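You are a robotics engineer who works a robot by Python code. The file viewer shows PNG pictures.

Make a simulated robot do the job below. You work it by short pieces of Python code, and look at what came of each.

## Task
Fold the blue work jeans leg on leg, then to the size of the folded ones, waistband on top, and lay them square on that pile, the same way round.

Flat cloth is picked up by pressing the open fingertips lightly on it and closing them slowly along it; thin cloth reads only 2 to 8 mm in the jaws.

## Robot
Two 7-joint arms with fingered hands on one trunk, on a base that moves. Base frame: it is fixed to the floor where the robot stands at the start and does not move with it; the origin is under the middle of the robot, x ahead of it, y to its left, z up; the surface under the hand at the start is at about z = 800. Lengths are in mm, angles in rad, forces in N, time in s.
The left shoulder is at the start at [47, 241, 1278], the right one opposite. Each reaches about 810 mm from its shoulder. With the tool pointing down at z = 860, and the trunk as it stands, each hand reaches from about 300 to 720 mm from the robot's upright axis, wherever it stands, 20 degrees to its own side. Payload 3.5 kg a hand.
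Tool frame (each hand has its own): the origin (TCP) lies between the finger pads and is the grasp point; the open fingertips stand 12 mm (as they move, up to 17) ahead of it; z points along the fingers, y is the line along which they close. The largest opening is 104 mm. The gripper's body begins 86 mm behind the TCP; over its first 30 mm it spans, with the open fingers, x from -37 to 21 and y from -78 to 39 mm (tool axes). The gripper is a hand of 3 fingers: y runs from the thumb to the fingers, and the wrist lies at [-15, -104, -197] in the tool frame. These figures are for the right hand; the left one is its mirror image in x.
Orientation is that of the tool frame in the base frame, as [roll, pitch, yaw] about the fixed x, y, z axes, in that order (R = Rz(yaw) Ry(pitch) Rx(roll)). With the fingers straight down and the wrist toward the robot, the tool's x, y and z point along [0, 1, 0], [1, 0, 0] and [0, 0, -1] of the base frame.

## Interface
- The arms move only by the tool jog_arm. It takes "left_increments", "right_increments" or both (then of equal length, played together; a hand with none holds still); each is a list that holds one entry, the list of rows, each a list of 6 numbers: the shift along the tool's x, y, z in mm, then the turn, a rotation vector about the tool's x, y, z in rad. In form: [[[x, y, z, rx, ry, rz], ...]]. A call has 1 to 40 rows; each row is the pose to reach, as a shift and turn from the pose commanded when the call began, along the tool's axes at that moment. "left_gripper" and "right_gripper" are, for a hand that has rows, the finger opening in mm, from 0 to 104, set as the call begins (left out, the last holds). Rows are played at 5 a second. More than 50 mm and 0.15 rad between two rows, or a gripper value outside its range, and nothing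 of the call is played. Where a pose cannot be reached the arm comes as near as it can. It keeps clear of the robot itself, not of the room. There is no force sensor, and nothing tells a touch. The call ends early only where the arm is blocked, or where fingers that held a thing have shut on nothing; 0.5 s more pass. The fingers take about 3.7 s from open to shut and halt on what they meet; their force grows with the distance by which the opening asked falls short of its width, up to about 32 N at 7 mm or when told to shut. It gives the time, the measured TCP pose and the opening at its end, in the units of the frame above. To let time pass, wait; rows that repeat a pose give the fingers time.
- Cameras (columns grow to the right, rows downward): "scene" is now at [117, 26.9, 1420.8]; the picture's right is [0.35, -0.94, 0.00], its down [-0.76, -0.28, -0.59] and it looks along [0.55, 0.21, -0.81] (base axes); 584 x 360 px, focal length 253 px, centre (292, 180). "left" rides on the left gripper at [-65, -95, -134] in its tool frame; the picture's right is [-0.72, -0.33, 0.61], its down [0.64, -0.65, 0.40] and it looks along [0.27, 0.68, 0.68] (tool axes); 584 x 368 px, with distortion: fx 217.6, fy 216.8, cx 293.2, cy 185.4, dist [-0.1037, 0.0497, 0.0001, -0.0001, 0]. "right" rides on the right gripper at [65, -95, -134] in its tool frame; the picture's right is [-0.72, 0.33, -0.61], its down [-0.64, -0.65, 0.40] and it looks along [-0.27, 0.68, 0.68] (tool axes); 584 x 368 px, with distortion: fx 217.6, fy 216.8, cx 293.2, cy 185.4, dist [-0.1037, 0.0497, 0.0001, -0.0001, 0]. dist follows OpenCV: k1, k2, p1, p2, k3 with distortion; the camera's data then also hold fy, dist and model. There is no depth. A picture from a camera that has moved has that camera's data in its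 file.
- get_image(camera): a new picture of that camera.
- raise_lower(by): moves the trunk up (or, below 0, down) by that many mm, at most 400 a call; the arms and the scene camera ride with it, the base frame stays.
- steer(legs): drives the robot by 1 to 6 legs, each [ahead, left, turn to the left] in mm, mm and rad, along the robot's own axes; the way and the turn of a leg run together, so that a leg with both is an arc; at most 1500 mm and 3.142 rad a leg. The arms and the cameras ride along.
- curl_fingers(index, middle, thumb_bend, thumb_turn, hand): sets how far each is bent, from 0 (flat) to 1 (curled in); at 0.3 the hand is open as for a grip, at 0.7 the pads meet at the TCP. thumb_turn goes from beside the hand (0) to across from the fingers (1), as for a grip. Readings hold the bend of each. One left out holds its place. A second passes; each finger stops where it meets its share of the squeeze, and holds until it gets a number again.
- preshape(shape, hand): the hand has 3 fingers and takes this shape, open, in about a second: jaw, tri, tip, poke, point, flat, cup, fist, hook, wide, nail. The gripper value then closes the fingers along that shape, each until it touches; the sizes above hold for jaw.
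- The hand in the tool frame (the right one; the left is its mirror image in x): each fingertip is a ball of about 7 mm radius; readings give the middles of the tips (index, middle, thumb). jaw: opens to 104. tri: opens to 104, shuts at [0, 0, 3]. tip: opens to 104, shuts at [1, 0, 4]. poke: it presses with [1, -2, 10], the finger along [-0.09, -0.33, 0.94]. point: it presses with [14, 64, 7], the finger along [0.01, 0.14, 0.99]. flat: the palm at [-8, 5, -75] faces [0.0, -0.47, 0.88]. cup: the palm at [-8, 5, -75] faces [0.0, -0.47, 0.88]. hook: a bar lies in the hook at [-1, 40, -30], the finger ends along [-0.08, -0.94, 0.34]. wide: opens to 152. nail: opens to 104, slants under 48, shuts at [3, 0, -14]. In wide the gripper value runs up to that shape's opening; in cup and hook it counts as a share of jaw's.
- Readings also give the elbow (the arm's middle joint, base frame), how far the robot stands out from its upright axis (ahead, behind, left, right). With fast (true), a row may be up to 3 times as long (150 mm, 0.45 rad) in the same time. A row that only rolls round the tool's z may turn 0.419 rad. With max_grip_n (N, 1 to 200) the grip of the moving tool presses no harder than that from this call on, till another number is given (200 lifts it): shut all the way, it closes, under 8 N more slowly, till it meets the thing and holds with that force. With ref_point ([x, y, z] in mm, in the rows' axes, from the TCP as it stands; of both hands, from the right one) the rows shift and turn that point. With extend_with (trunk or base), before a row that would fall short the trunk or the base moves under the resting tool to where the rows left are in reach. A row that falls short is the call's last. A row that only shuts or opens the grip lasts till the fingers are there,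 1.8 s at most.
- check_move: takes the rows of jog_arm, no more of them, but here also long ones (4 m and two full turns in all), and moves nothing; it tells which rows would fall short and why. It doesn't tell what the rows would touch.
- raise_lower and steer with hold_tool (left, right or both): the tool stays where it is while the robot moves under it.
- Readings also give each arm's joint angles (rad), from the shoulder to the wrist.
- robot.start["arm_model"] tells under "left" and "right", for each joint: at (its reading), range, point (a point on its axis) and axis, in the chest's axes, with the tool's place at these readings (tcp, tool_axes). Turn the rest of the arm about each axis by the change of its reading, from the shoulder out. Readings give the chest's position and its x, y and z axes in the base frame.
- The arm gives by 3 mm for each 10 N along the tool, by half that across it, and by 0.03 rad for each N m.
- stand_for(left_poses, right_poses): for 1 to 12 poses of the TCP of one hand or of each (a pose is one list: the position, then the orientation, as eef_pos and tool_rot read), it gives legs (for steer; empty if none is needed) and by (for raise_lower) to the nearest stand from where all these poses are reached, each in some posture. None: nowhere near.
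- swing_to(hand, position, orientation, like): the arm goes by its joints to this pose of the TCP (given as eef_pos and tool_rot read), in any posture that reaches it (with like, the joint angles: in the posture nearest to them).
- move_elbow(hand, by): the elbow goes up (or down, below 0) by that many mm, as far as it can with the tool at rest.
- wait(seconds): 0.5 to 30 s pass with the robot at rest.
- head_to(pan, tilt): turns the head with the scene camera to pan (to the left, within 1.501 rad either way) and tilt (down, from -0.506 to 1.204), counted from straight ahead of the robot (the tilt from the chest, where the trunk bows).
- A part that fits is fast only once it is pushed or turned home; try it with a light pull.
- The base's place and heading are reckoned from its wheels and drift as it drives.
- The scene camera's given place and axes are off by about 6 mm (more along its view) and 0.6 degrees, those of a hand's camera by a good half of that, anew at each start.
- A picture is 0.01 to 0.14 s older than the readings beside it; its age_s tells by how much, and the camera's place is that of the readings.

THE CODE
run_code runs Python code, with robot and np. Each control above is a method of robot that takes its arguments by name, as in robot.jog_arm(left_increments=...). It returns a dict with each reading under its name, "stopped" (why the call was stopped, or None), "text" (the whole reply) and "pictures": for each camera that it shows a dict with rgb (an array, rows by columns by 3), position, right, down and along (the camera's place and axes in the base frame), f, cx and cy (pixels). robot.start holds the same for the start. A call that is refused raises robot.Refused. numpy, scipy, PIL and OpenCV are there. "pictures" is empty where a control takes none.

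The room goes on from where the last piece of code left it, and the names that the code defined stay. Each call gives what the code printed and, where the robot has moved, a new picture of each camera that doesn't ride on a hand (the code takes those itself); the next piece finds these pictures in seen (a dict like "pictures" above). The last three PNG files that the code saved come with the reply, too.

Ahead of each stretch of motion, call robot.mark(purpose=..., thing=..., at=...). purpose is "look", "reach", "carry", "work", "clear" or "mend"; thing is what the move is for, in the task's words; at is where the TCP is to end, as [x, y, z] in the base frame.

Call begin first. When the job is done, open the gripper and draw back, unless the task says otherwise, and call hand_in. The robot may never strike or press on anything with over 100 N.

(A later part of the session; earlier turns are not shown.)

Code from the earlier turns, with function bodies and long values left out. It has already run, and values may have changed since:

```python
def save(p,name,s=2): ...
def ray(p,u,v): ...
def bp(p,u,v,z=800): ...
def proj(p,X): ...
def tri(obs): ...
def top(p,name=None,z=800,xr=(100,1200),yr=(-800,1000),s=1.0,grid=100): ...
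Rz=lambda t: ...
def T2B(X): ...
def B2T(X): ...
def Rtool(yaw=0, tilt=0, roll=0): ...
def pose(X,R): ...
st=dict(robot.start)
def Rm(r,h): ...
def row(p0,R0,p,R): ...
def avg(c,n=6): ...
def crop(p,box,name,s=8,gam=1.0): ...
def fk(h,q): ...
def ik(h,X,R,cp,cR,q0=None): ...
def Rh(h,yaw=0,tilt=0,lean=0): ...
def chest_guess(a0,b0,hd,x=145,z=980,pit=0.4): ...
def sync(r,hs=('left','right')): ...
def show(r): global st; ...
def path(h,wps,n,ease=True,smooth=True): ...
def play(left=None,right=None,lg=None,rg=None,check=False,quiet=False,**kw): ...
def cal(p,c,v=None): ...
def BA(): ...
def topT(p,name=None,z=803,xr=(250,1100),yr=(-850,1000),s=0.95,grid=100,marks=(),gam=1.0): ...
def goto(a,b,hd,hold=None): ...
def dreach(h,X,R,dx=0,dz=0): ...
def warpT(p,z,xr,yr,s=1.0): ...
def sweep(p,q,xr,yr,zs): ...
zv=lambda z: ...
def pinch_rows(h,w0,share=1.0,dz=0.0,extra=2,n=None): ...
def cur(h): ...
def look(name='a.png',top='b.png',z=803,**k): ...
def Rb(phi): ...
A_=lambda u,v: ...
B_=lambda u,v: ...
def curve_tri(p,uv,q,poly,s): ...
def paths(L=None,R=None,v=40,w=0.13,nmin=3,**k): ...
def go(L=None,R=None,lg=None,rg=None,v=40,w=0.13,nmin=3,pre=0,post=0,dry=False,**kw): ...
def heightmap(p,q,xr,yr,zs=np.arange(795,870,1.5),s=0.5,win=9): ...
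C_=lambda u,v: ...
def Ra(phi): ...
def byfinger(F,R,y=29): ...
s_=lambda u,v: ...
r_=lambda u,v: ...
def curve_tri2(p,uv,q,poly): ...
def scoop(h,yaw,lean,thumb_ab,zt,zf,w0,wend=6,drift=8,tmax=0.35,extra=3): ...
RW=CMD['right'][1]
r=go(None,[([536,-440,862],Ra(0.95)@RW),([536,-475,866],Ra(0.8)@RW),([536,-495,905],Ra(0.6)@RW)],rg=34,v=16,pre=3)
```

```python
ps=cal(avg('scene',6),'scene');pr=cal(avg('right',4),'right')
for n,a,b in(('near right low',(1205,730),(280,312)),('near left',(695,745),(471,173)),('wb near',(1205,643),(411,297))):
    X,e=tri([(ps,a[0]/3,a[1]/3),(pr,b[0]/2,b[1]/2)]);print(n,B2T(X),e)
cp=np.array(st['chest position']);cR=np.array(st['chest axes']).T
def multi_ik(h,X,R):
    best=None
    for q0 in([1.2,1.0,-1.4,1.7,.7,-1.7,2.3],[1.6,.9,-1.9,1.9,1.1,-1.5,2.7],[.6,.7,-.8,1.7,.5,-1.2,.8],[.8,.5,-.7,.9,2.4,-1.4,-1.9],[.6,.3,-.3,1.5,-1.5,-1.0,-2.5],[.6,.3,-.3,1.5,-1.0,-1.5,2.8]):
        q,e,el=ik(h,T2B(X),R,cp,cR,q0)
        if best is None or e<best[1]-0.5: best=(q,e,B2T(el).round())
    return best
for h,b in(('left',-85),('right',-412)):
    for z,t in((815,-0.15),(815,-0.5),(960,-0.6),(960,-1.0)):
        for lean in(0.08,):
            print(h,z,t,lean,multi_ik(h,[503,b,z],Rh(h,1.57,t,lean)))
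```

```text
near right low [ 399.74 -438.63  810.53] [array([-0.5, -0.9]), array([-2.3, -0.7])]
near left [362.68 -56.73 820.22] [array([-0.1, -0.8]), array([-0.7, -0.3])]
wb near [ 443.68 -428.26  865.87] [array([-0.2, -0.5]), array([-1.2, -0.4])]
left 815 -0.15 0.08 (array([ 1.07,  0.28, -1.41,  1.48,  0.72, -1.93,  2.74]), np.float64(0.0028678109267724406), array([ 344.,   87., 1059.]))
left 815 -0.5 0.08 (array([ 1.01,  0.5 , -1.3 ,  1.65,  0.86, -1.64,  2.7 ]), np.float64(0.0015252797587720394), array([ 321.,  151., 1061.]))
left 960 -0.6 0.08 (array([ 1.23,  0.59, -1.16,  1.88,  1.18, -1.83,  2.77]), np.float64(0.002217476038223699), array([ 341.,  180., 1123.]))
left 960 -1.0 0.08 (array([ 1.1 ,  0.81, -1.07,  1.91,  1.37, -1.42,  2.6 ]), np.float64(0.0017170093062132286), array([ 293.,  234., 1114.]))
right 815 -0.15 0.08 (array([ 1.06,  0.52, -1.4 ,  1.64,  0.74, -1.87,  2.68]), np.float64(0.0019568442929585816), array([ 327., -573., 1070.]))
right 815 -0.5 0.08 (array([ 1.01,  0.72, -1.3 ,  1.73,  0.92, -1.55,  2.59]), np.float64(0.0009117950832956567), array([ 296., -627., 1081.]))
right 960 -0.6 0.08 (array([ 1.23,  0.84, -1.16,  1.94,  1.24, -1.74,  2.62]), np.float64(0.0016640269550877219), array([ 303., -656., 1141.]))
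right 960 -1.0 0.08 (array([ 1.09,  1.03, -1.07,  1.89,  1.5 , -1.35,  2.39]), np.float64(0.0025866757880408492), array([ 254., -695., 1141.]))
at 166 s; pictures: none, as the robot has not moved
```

```python
robot.mark(purpose='reach',thing='folded blue work jeans',at=[float(v) for v in T2B([503,-416,818])])
RBl=Rh('left',1.57,-0.14,0.06);RBr=Rh('right',1.57,-0.22,0.06)
Lw=[([480,110,960],Rh('left',0.7,-0.1,0.05)),([501,-75,900],RBl)]
Rw=[([525,-480,922],Rh('right',-0.8,0.15,0)),([515,-460,925],Rh('right',0.3,0,0.03)),([507,-420,905],RBr)]
r=go(Lw,Rw,lg=66,rg=66,v=40,w=0.145)
pl=cal(avg('left',4),'left');pr=cal(avg('right',4),'right');ps=cal(avg('scene',4),'scene')
save(pl,'a.png');save(pr,'b.png');save(ps,'c.png',3)
```

```text
t 172.0 stopped None
  left T [501.1 -74.9 900.2] d_cmd [0.1 0.1 0.2] rot err 0.006 w 66.0 elbowT [ 374.  109. 1128.] q [1.33, 0.349, -1.513, 1.655, 1.038, -2.012, 2.857]
  right T [ 506.6 -420.4  905.7] d_cmd [-0.4 -0.4  0.7] rot err 0.003 w 67.1 elbowT [ 334. -600. 1107.] q [1.176, 0.613, -1.274, 1.806, 0.918, -2.011, 2.646]
  baseT [  41.73 -208.68] hd 0.002 trunk [-323.0, 431.0] chestT [  78.55 -208.86 1229.2 ] pitch 0.110 out [540.0, 240.0, 380.0, 460.0]
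at 172 s; pictures: scene, a.png, b.png, c.png
```

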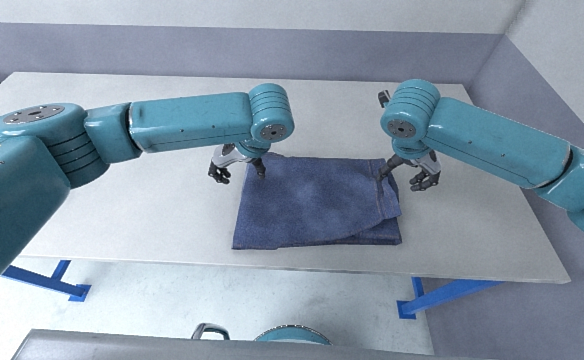

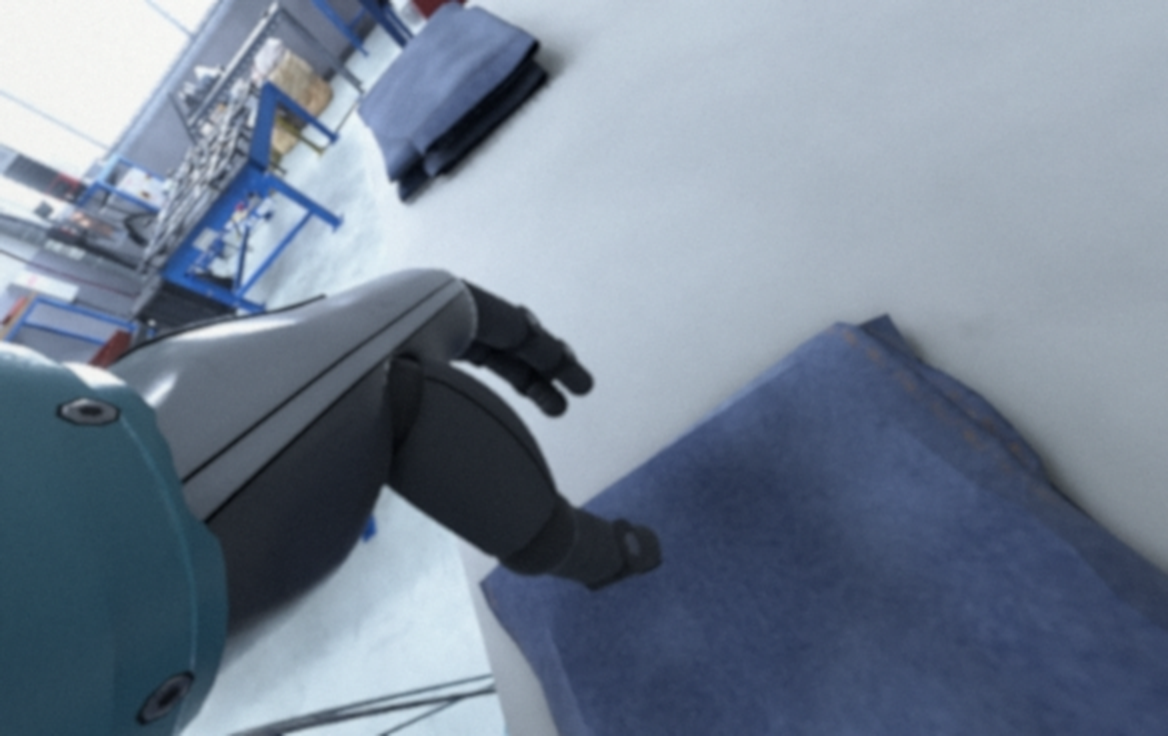

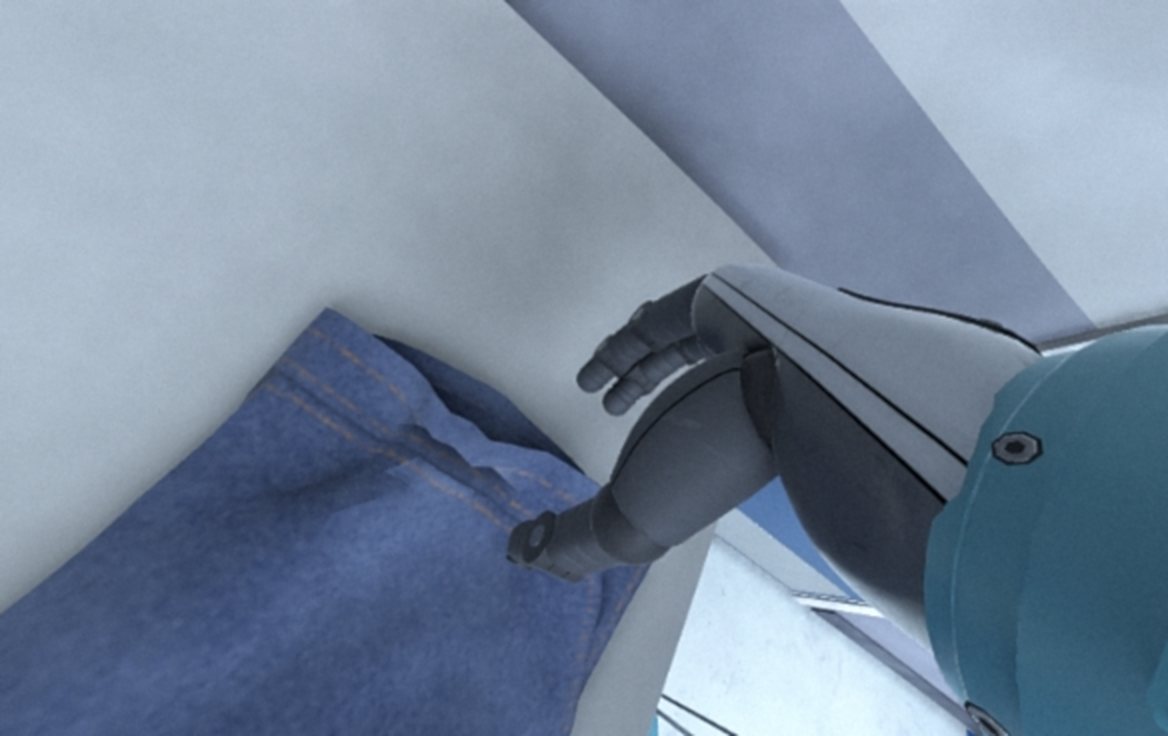

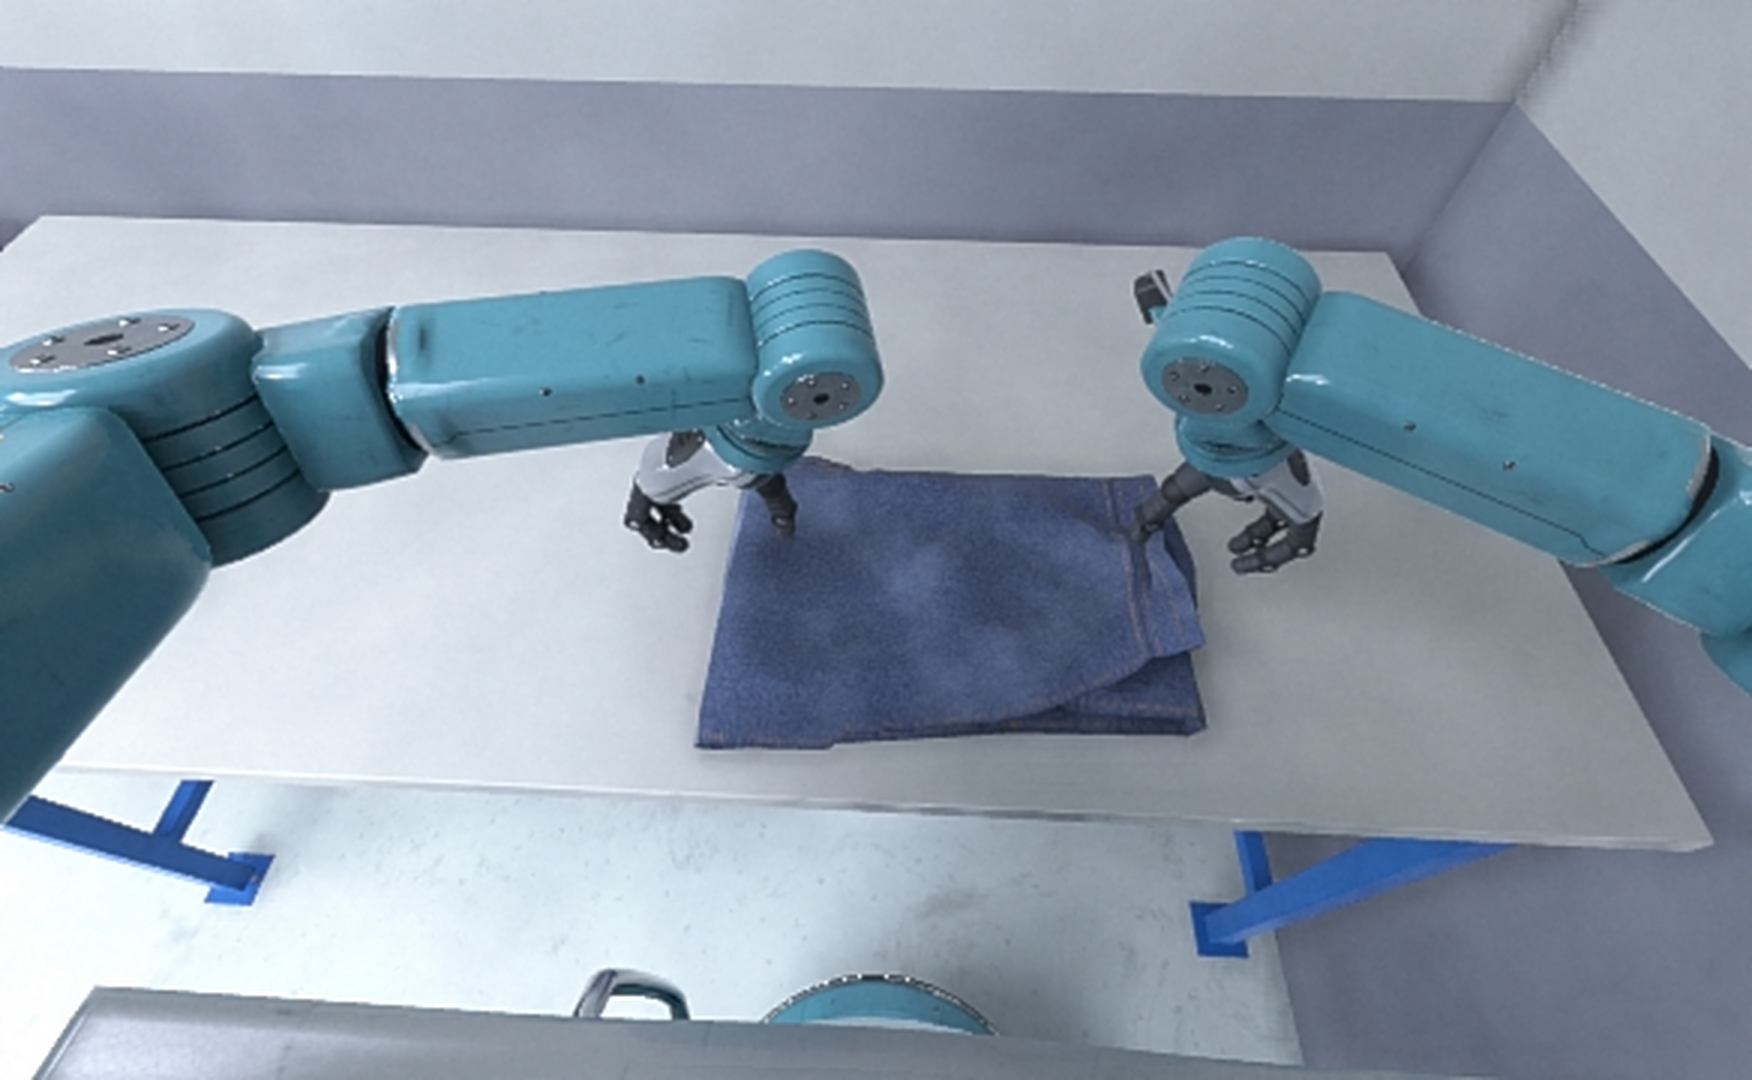

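```python
print('near left',B2T(tri([(ps,695/3,745/3),(pl,482/2,583/2)])[0]),'wb far',B2T(tri([(ps,1155/3,476/3),(pr,328/2,307/2)])[0]))
print([B2T(bp(pl,u/2,v/2,822)).round() for u,v in((585,503),(700,422),(838,323))])
for z in(825,850): print(z,[B2T(bp(pr,u/2,v/2,z)).round() for u,v in((380,336),(500,392),(580,470),(490,440),(560,462))])
def scoop2(h,yaw,lean,thumb_ab,zt,zf,w0,wend,n,drift=4,t_end=None,extra=3):
    u=B2T(Rh(h,yaw,0,0)[:,1]);out=[]
    for i in range(n+1):
        w=w0+(wend-w0)*i/n;d=w+14
        t=max(np.arcsin(np.clip((zf-zt+0.8)/d,-1,1)),t_end)
        R=Rh(h,yaw,t,lean)
        th=np.r_[thumb_ab,zt]+u*drift*i/n
        out.append((T2B(th)-R@np.array([0,-d/2,3.]),R))
    return out[0],out[1:]+[out[-1]]*extra
l0,lr=scoop2('left',1.57,0.04,[501,-121],820,807,66,10,10,t_end=-0.45)
r0,rr=scoop2('right',1.57,0.04,[506,-380],826,807,66,12,10,t_end=-0.55)
for q in(l0,lr[-1],r0,rr[-1]): print(B2T(q[0]),B2T(q[1][:,2]))
```

```text
near left [359.66 -58.9  823.09] wb far [ 635.23 -434.17  825.9 ]
[array([450., -54., 822.]), array([534., -54., 822.]), array([622., -55., 822.])]
825 [array([ 606., -440.,  825.]), array([ 536., -456.,  825.]), array([ 469., -447.,  825.]), array([ 525., -430.,  825.]), array([ 483., -444.,  825.])]
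850 [array([ 602., -431.,  850.]), array([ 539., -446.,  850.]), array([ 479., -438.,  850.]), array([ 529., -422.,  850.]), array([ 491., -435.,  850.])]
[500.91 -81.01 816.86] [ 0.04 -0.15 -0.99]
[ 500.89 -104.89  817.48] [ 0.04 -0.43 -0.9 ]
[ 505.91 -419.63  819.82] [ 0.04  0.23 -0.97]
[ 505.89 -396.65  821.76] [ 0.04  0.52 -0.85]
at 172 s; pictures: none, as the robot has not moved
```

```python
l0,lr=scoop2('left',1.57,0.04,[501,-122],820,807.5,70,10,11,t_end=-0.45)
r0,rr=scoop2('right',1.57,0.04,[506,-382],826,807.5,72,12,11,t_end=-0.55)
r=go([(B2T(l0[0])+[0,3,35],l0[1]),(B2T(l0[0]),l0[1])],[(B2T(r0[0])+[0,-3,35],r0[1]),(B2T(r0[0]),r0[1])],lg=70,rg=72,v=16)
print(r['left_fingertips'],r['right_fingertips'])
save(avg('left',3),'a.png');save(avg('right',3),'b.png')
```

```text
t 173.8 stopped None
  left T [500.8 -79.6 817.5] d_cmd [-0.1  0.4  0.4] rot err 0.009 w 69.3 elbowT [ 367.   89. 1100.] q [1.244, 0.283, -1.646, 1.468, 0.969, -1.817, 2.827]
  right T [ 505.9 -425.   821.2] d_cmd [-0.  -0.3  1.1] rot err 0.006 w 72.6 elbowT [ 326. -590. 1085.] q [1.101, 0.581, -1.414, 1.644, 0.833, -1.803, 2.637]
  baseT [  41.73 -208.68] hd 0.002 trunk [-323.0, 431.0] chestT [  78.29 -208.61 1229.8 ] pitch 0.109 out [540.0, 240.0, 360.0, 450.0]
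[[-5.4, 41.4, 3.4], [10.8, 42.2, 3.8], [0.2, -42.5, 3.3]] [[5.9, 42.5, 3.2], [-11.2, 42.6, 3.9], [0.5, -44.4, 3.6]]
at 174 s; pictures: scene, a.png, b.png
```

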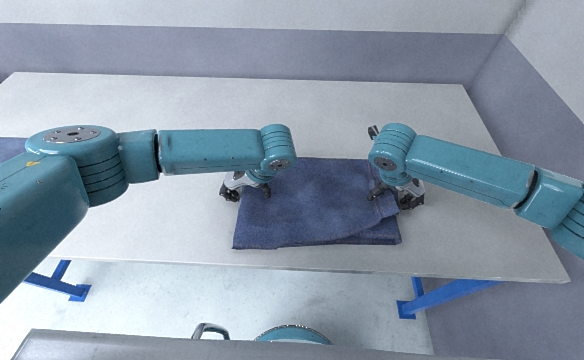

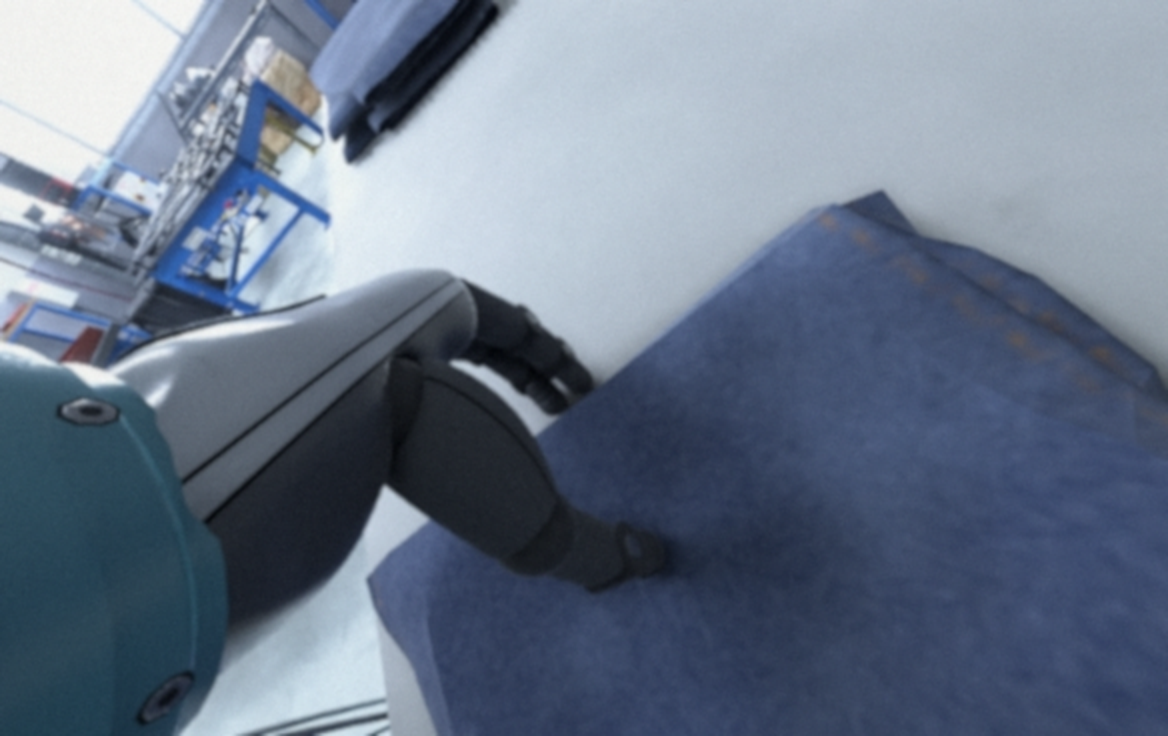

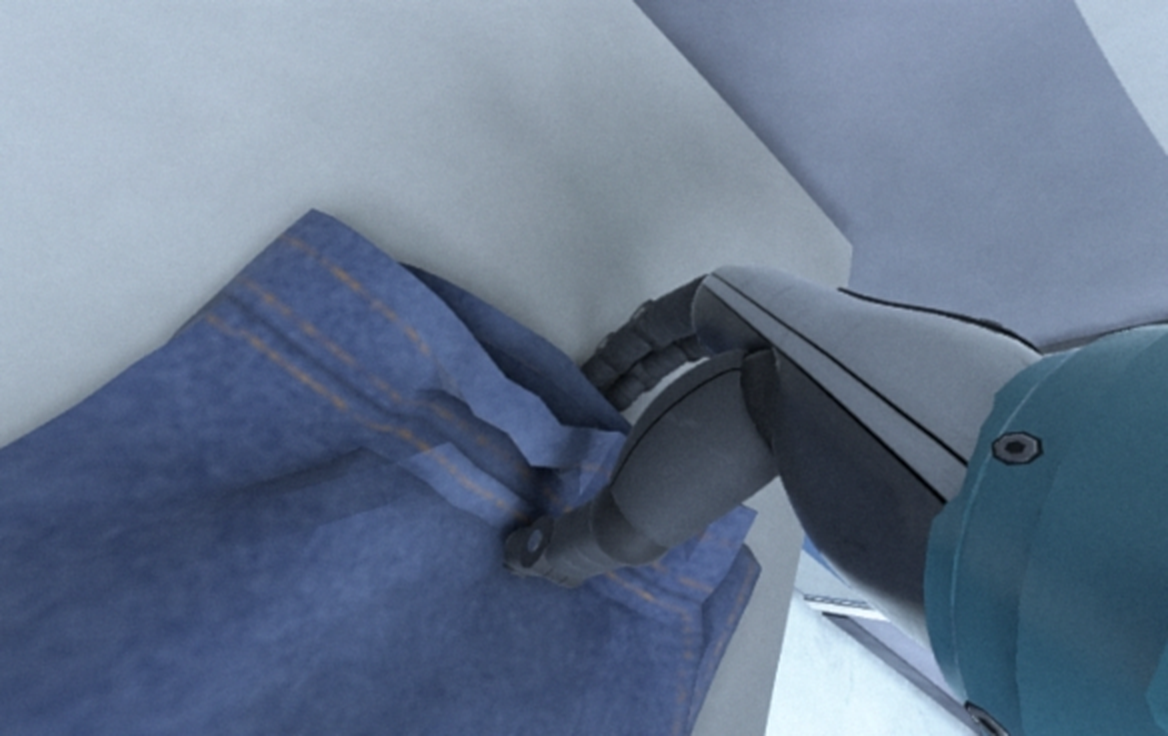

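```python
l0,lr=scoop2('left',1.57,0.04,[501,-122],818.5,806.5,70,10,11,t_end=-0.45)
r0,rr=scoop2('right',1.57,0.04,[506,-382],824.5,806.5,72,12,11,t_end=-0.5)
c=play(lr,rr,check=True)
if 'every row' in c['text']:
    r=play(lr,rr,lg=0,rg=0)
    print(r['left_fingertips'],r['right_fingertips'])
    save(avg('left',3),'a.png');save(avg('right',3),'b.png');crop(avg('scene',4),(190,110,450,270),'c.png',6,0.7)
```

```text
every row is in reach
left fingertips at the last pose, as now bent (base frame): [[511.0, 26.0, 794.0], [495.0, 23.0, 794.0], [519.0, -49.0, 831.0]]
right fingertips at the last pose, as now bent (base frame): [[584.0, -332.0, 797.0], [568.0, -334.0, 797.0], [564.0, -258.0, 840.0]]
t 177.1 stopped None
  left T [ 501.3 -106.6  817.3] d_cmd [ 0.4 -0.7  1.3] rot err 0.002 w 12.3 elbowT [ 352.  129. 1095.] q [1.199, 0.419, -1.539, 1.583, 1.023, -1.585, 2.789]
  right T [ 506.  -397.9  822.7] d_cmd [0.1 1.  1.8] rot err 0.003 w 7.0 elbowT [ 308. -615. 1083.] q [1.047, 0.675, -1.306, 1.693, 0.967, -1.583, 2.573]
  baseT [  41.73 -208.68] hd 0.002 trunk [-323.0, 431.0] chestT [  78.41 -208.53 1229.1 ] pitch 0.109 out [540.0, 240.0, 400.0, 480.0]
[[-3.5, 9.5, 3.7], [9.1, 8.6, 3.9], [-1.5, -16.8, 2.1]] [[6.0, 5.1, 3.2], [-12.0, 5.8, 3.2], [-2.5, -19.0, 1.8]]
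at 178 s; pictures: scene, a.png, b.png, c.png
```

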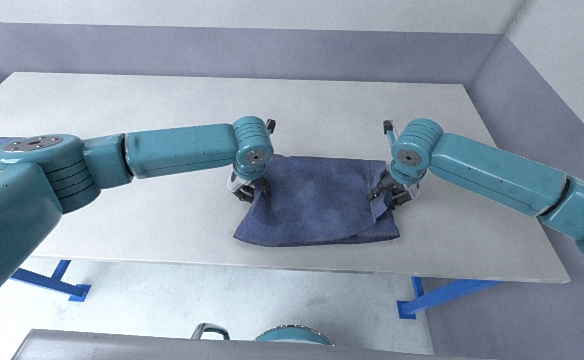

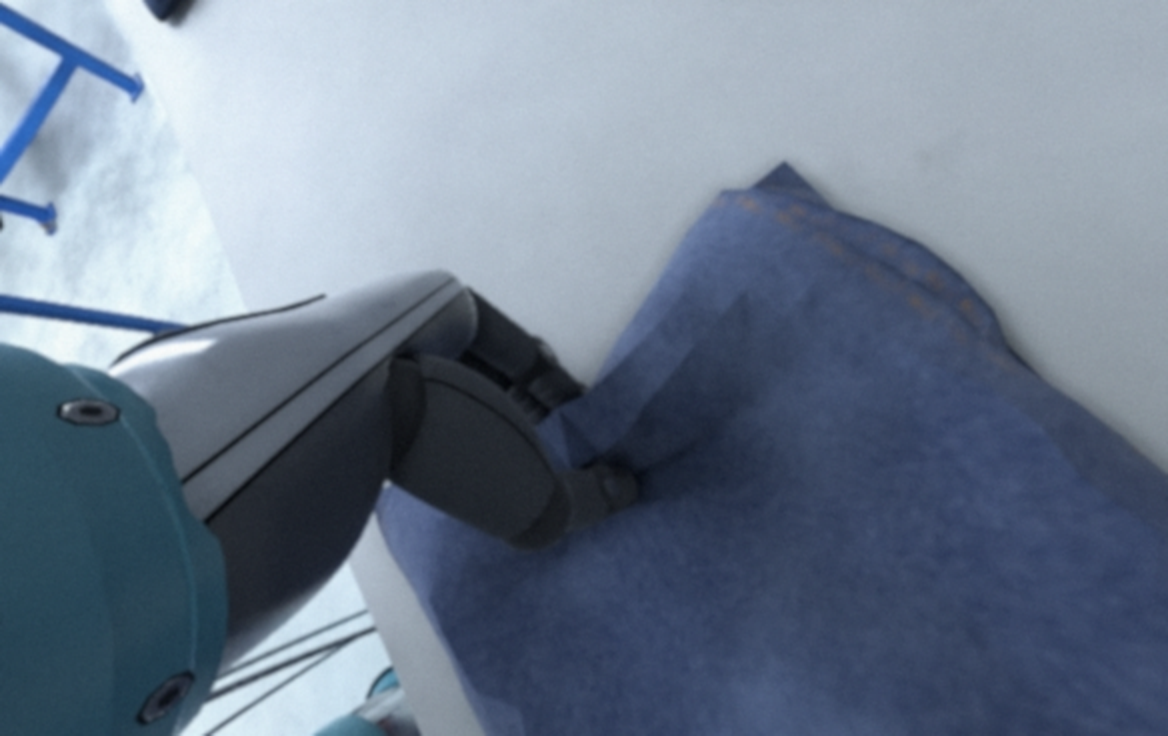

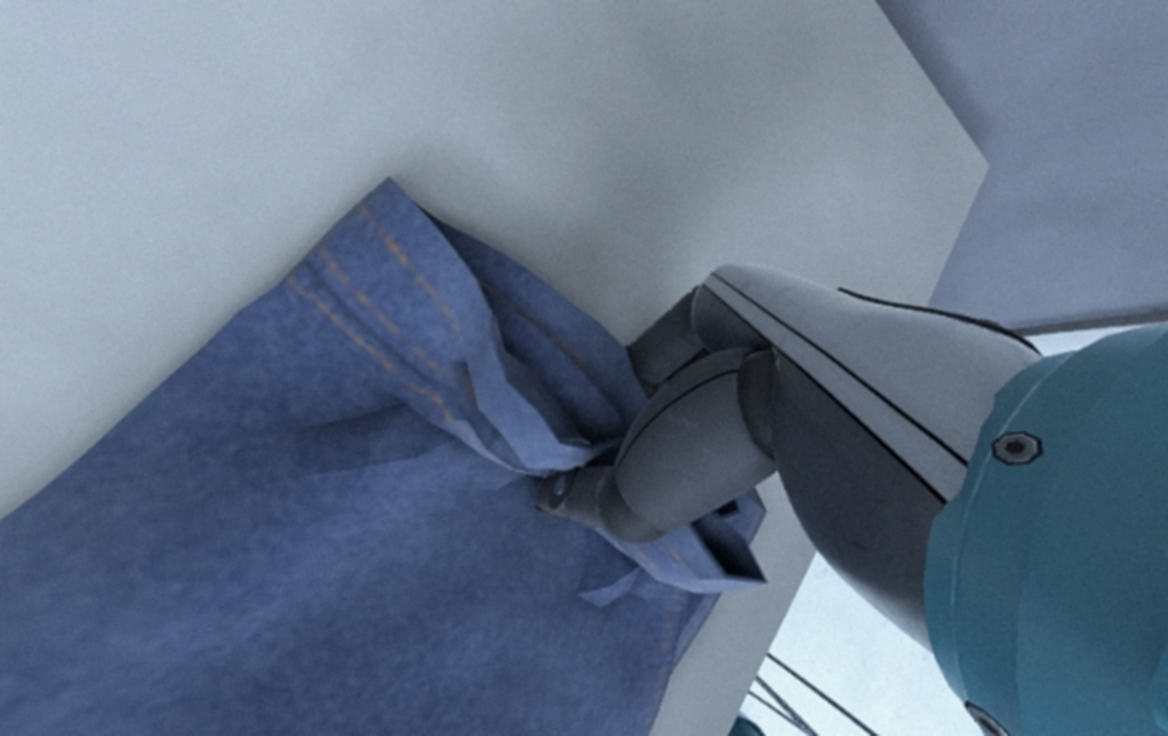

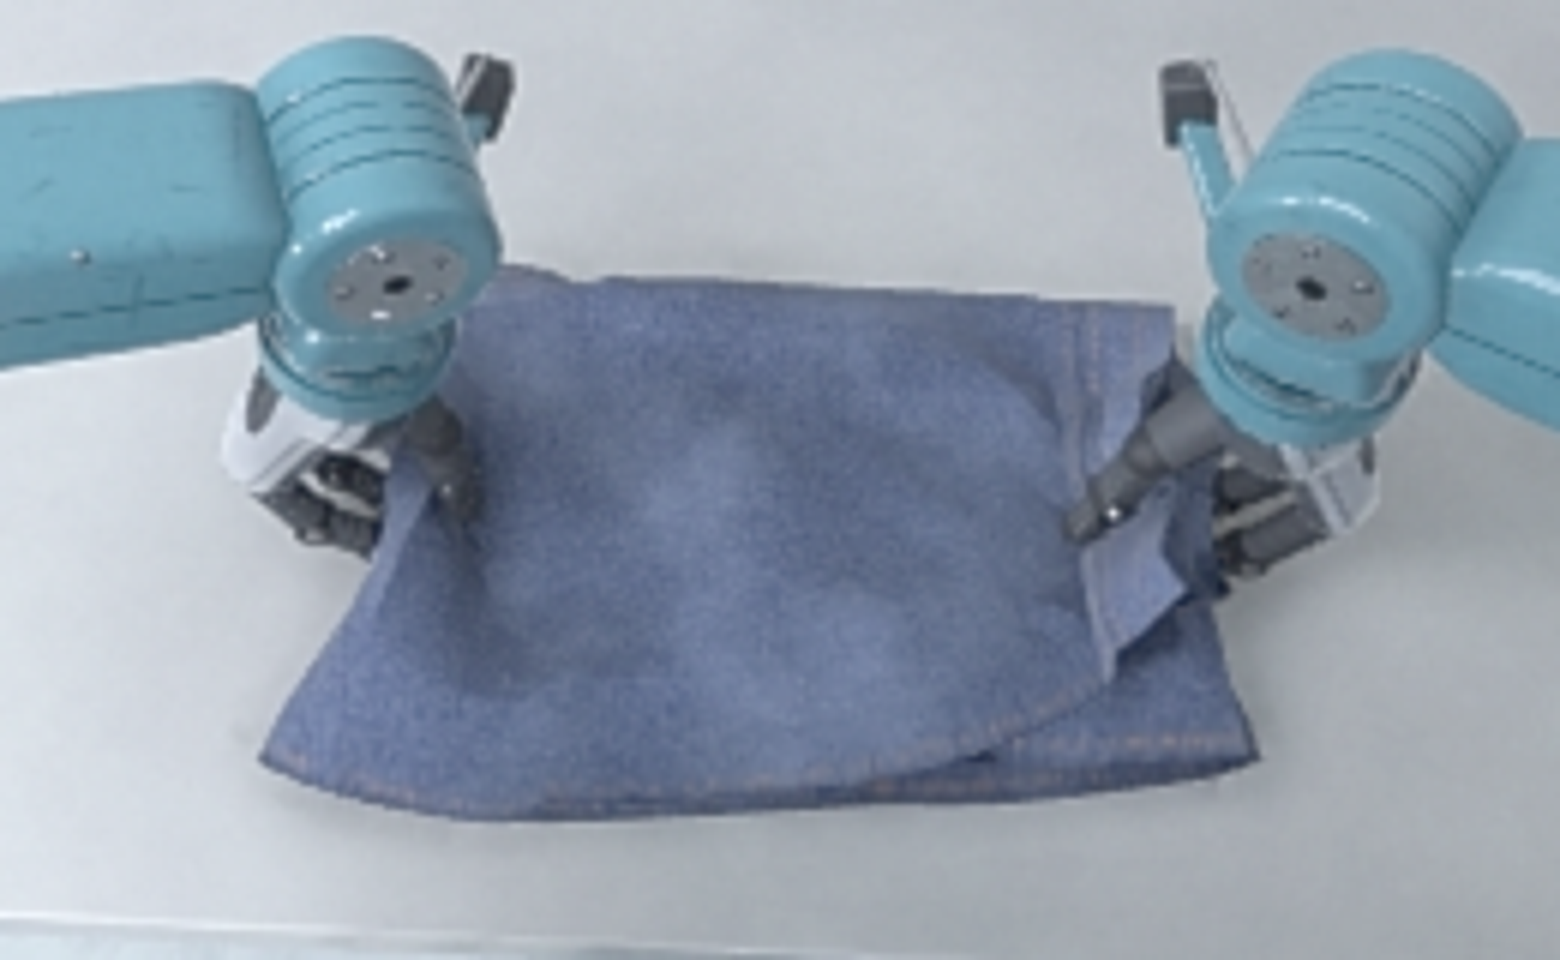

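```python
robot.mark(purpose='carry',thing='folded blue work jeans',at=[float(v) for v in T2B([505,480,870])])
RCl=Rh('left',1.57,-0.8,0.04);RCr=Rh('right',1.57,-0.8,0.04)
r=go([([501,-116,870],Rh('left',1.57,-0.65,0.04)),([501,-122,965],RCl)],[([506,-389,873],Rh('right',1.57,-0.67,0.04)),([506,-383,968],RCr)],v=16)
print(r['left_fingertips'],r['right_fingertips'])
save(avg('left',3),'a.png');save(avg('right',3),'b.png');p=look('c.png',None)
```

```text
t 181.6 stopped None
  left T [ 501.9 -121.9  963.9] d_cmd [ 0.9  0.1 -1.1] rot err 0.003 w 0.0 elbowT [ 343.  187. 1139.] q [1.302, 0.627, -1.258, 1.859, 1.33, -1.581, 2.756]
  right T [ 506.5 -382.5  967.6] d_cmd [ 0.5  0.5 -0.4] rot err 0.005 w 0.0 elbowT [ 299. -654. 1130.] q [1.162, 0.833, -1.054, 1.887, 1.344, -1.641, 2.545]
  baseT [  41.73 -208.68] hd 0.002 trunk [-323.0, 431.0] chestT [  79.29 -208.7  1229.3 ] pitch 0.110 out [540.0, 240.0, 460.0, 520.0]
[[-5.8, 2.3, 4.1], [10.7, 3.7, 6.5], [1.7, -20.4, 3.3]] [[5.7, 1.8, 3.8], [-10.0, 3.3, 4.1], [-1.6, -20.8, 3.7]]
at 183 s; pictures: scene, a.png, b.png, c.png
```

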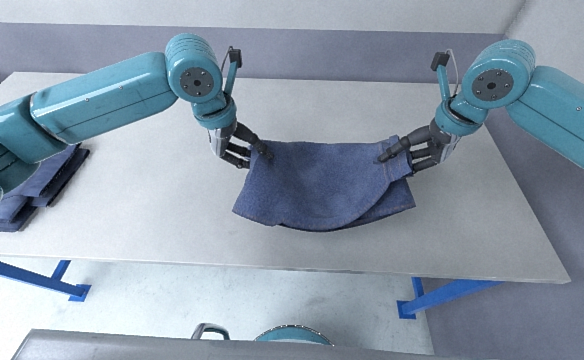

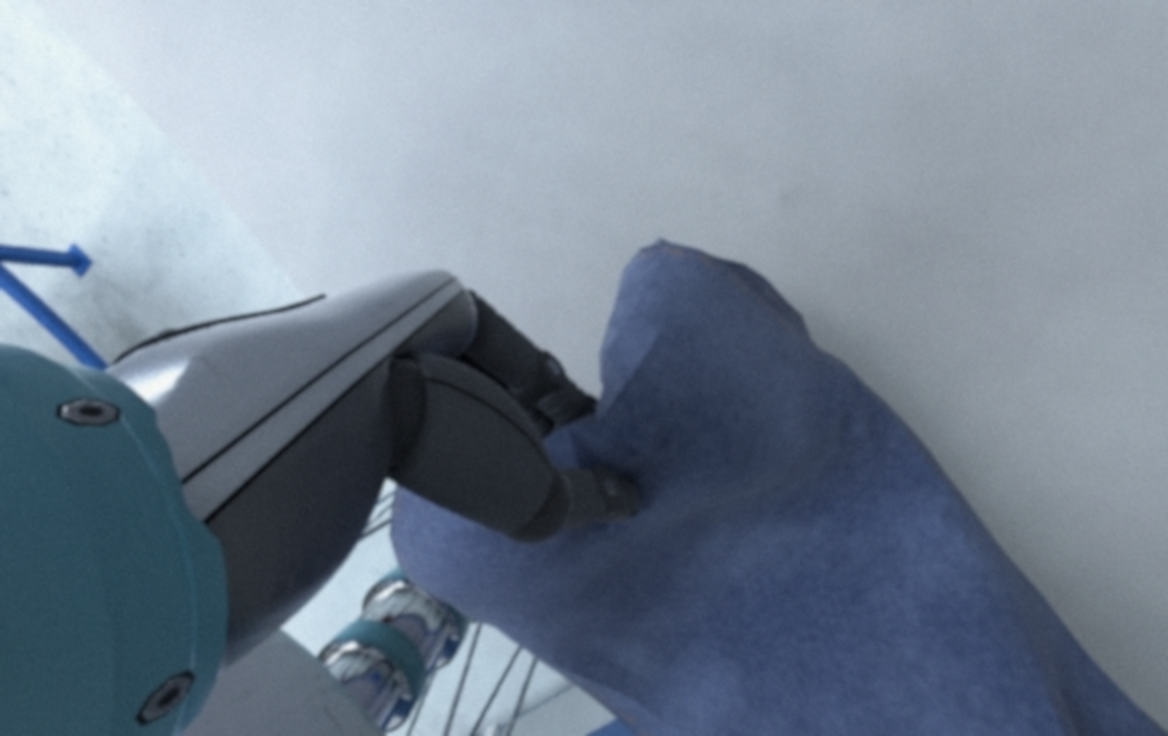

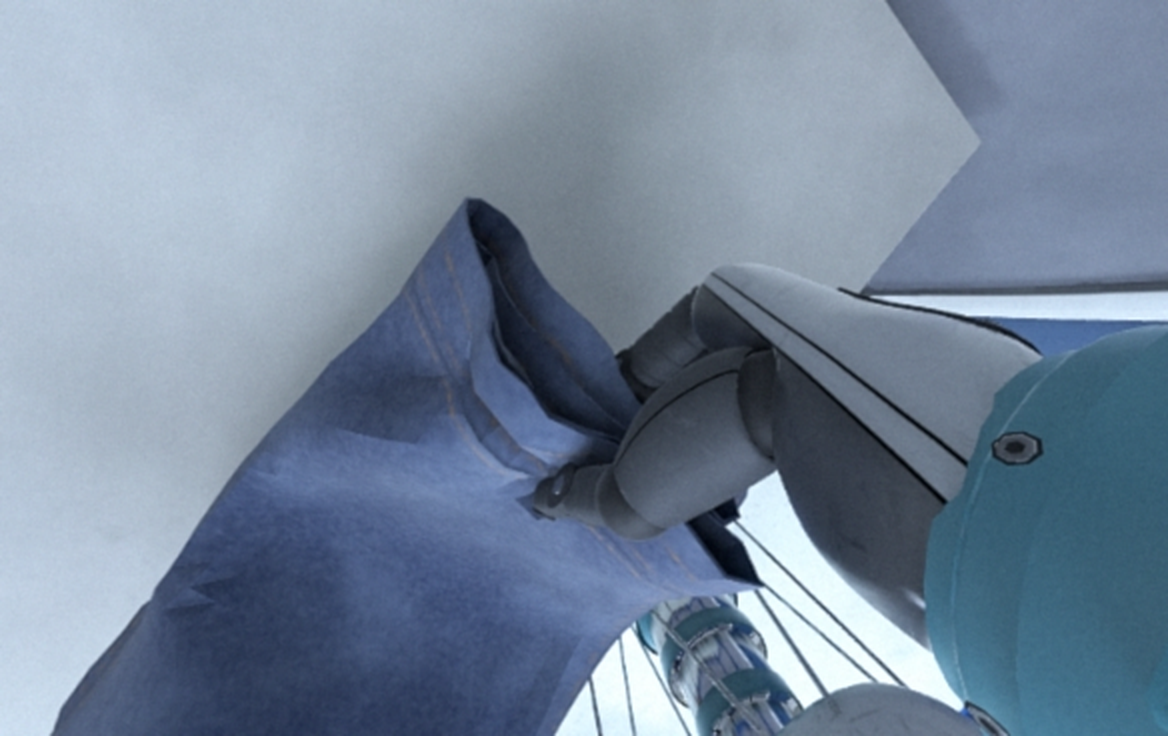

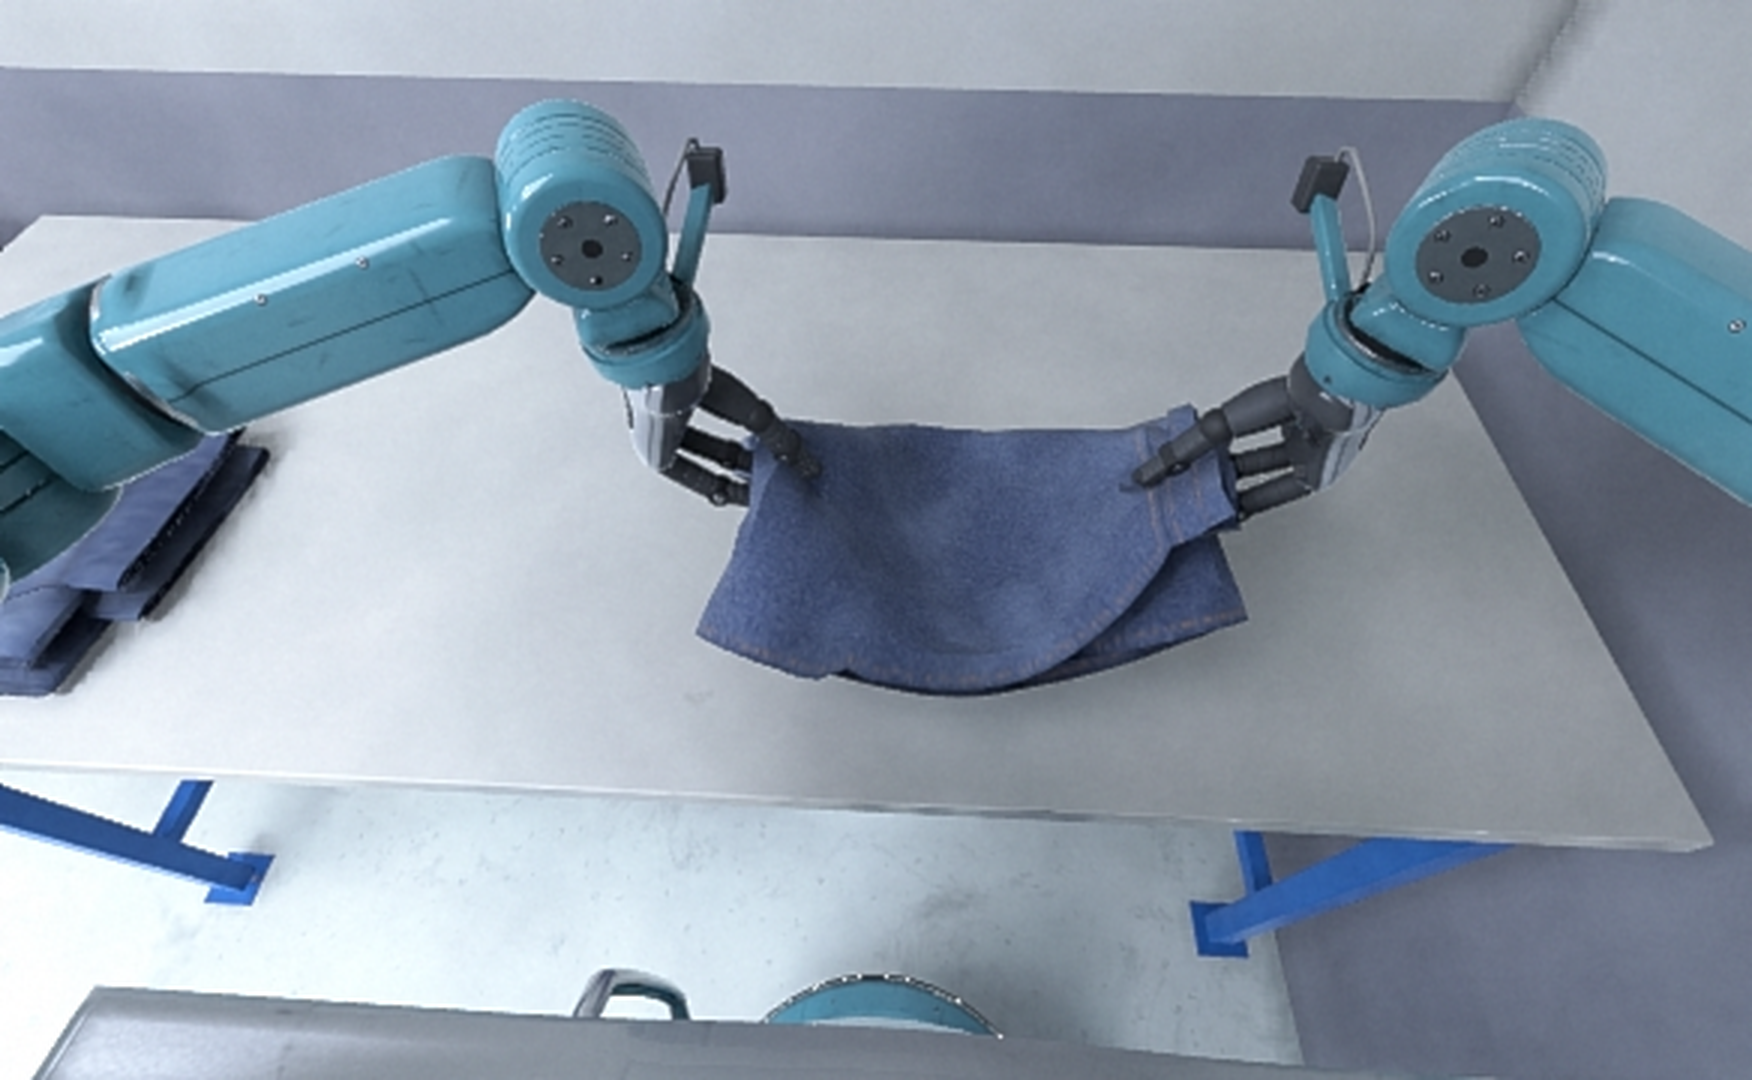

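```python
import inspect
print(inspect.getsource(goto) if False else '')
print(cur('left')[0], cur('right')[0])
show(st)
p=look()
pl=avg('left',3); pr=avg('right',3)
from PIL import Image
Image.fromarray(np.hstack([pl['rgb'],pr['rgb']]).astype(np.uint8)).resize((584*3,int(368*1.5))).save('c.png')
```

```text
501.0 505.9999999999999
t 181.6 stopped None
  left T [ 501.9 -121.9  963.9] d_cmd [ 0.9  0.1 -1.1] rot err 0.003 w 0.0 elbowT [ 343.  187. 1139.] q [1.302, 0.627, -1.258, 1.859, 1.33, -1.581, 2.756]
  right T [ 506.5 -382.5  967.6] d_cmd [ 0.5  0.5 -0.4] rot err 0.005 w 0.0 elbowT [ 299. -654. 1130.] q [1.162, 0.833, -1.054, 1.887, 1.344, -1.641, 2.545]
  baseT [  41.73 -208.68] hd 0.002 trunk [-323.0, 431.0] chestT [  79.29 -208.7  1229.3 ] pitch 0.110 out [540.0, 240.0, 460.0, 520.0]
at 184 s; pictures: a.png, b.png, c.png
```

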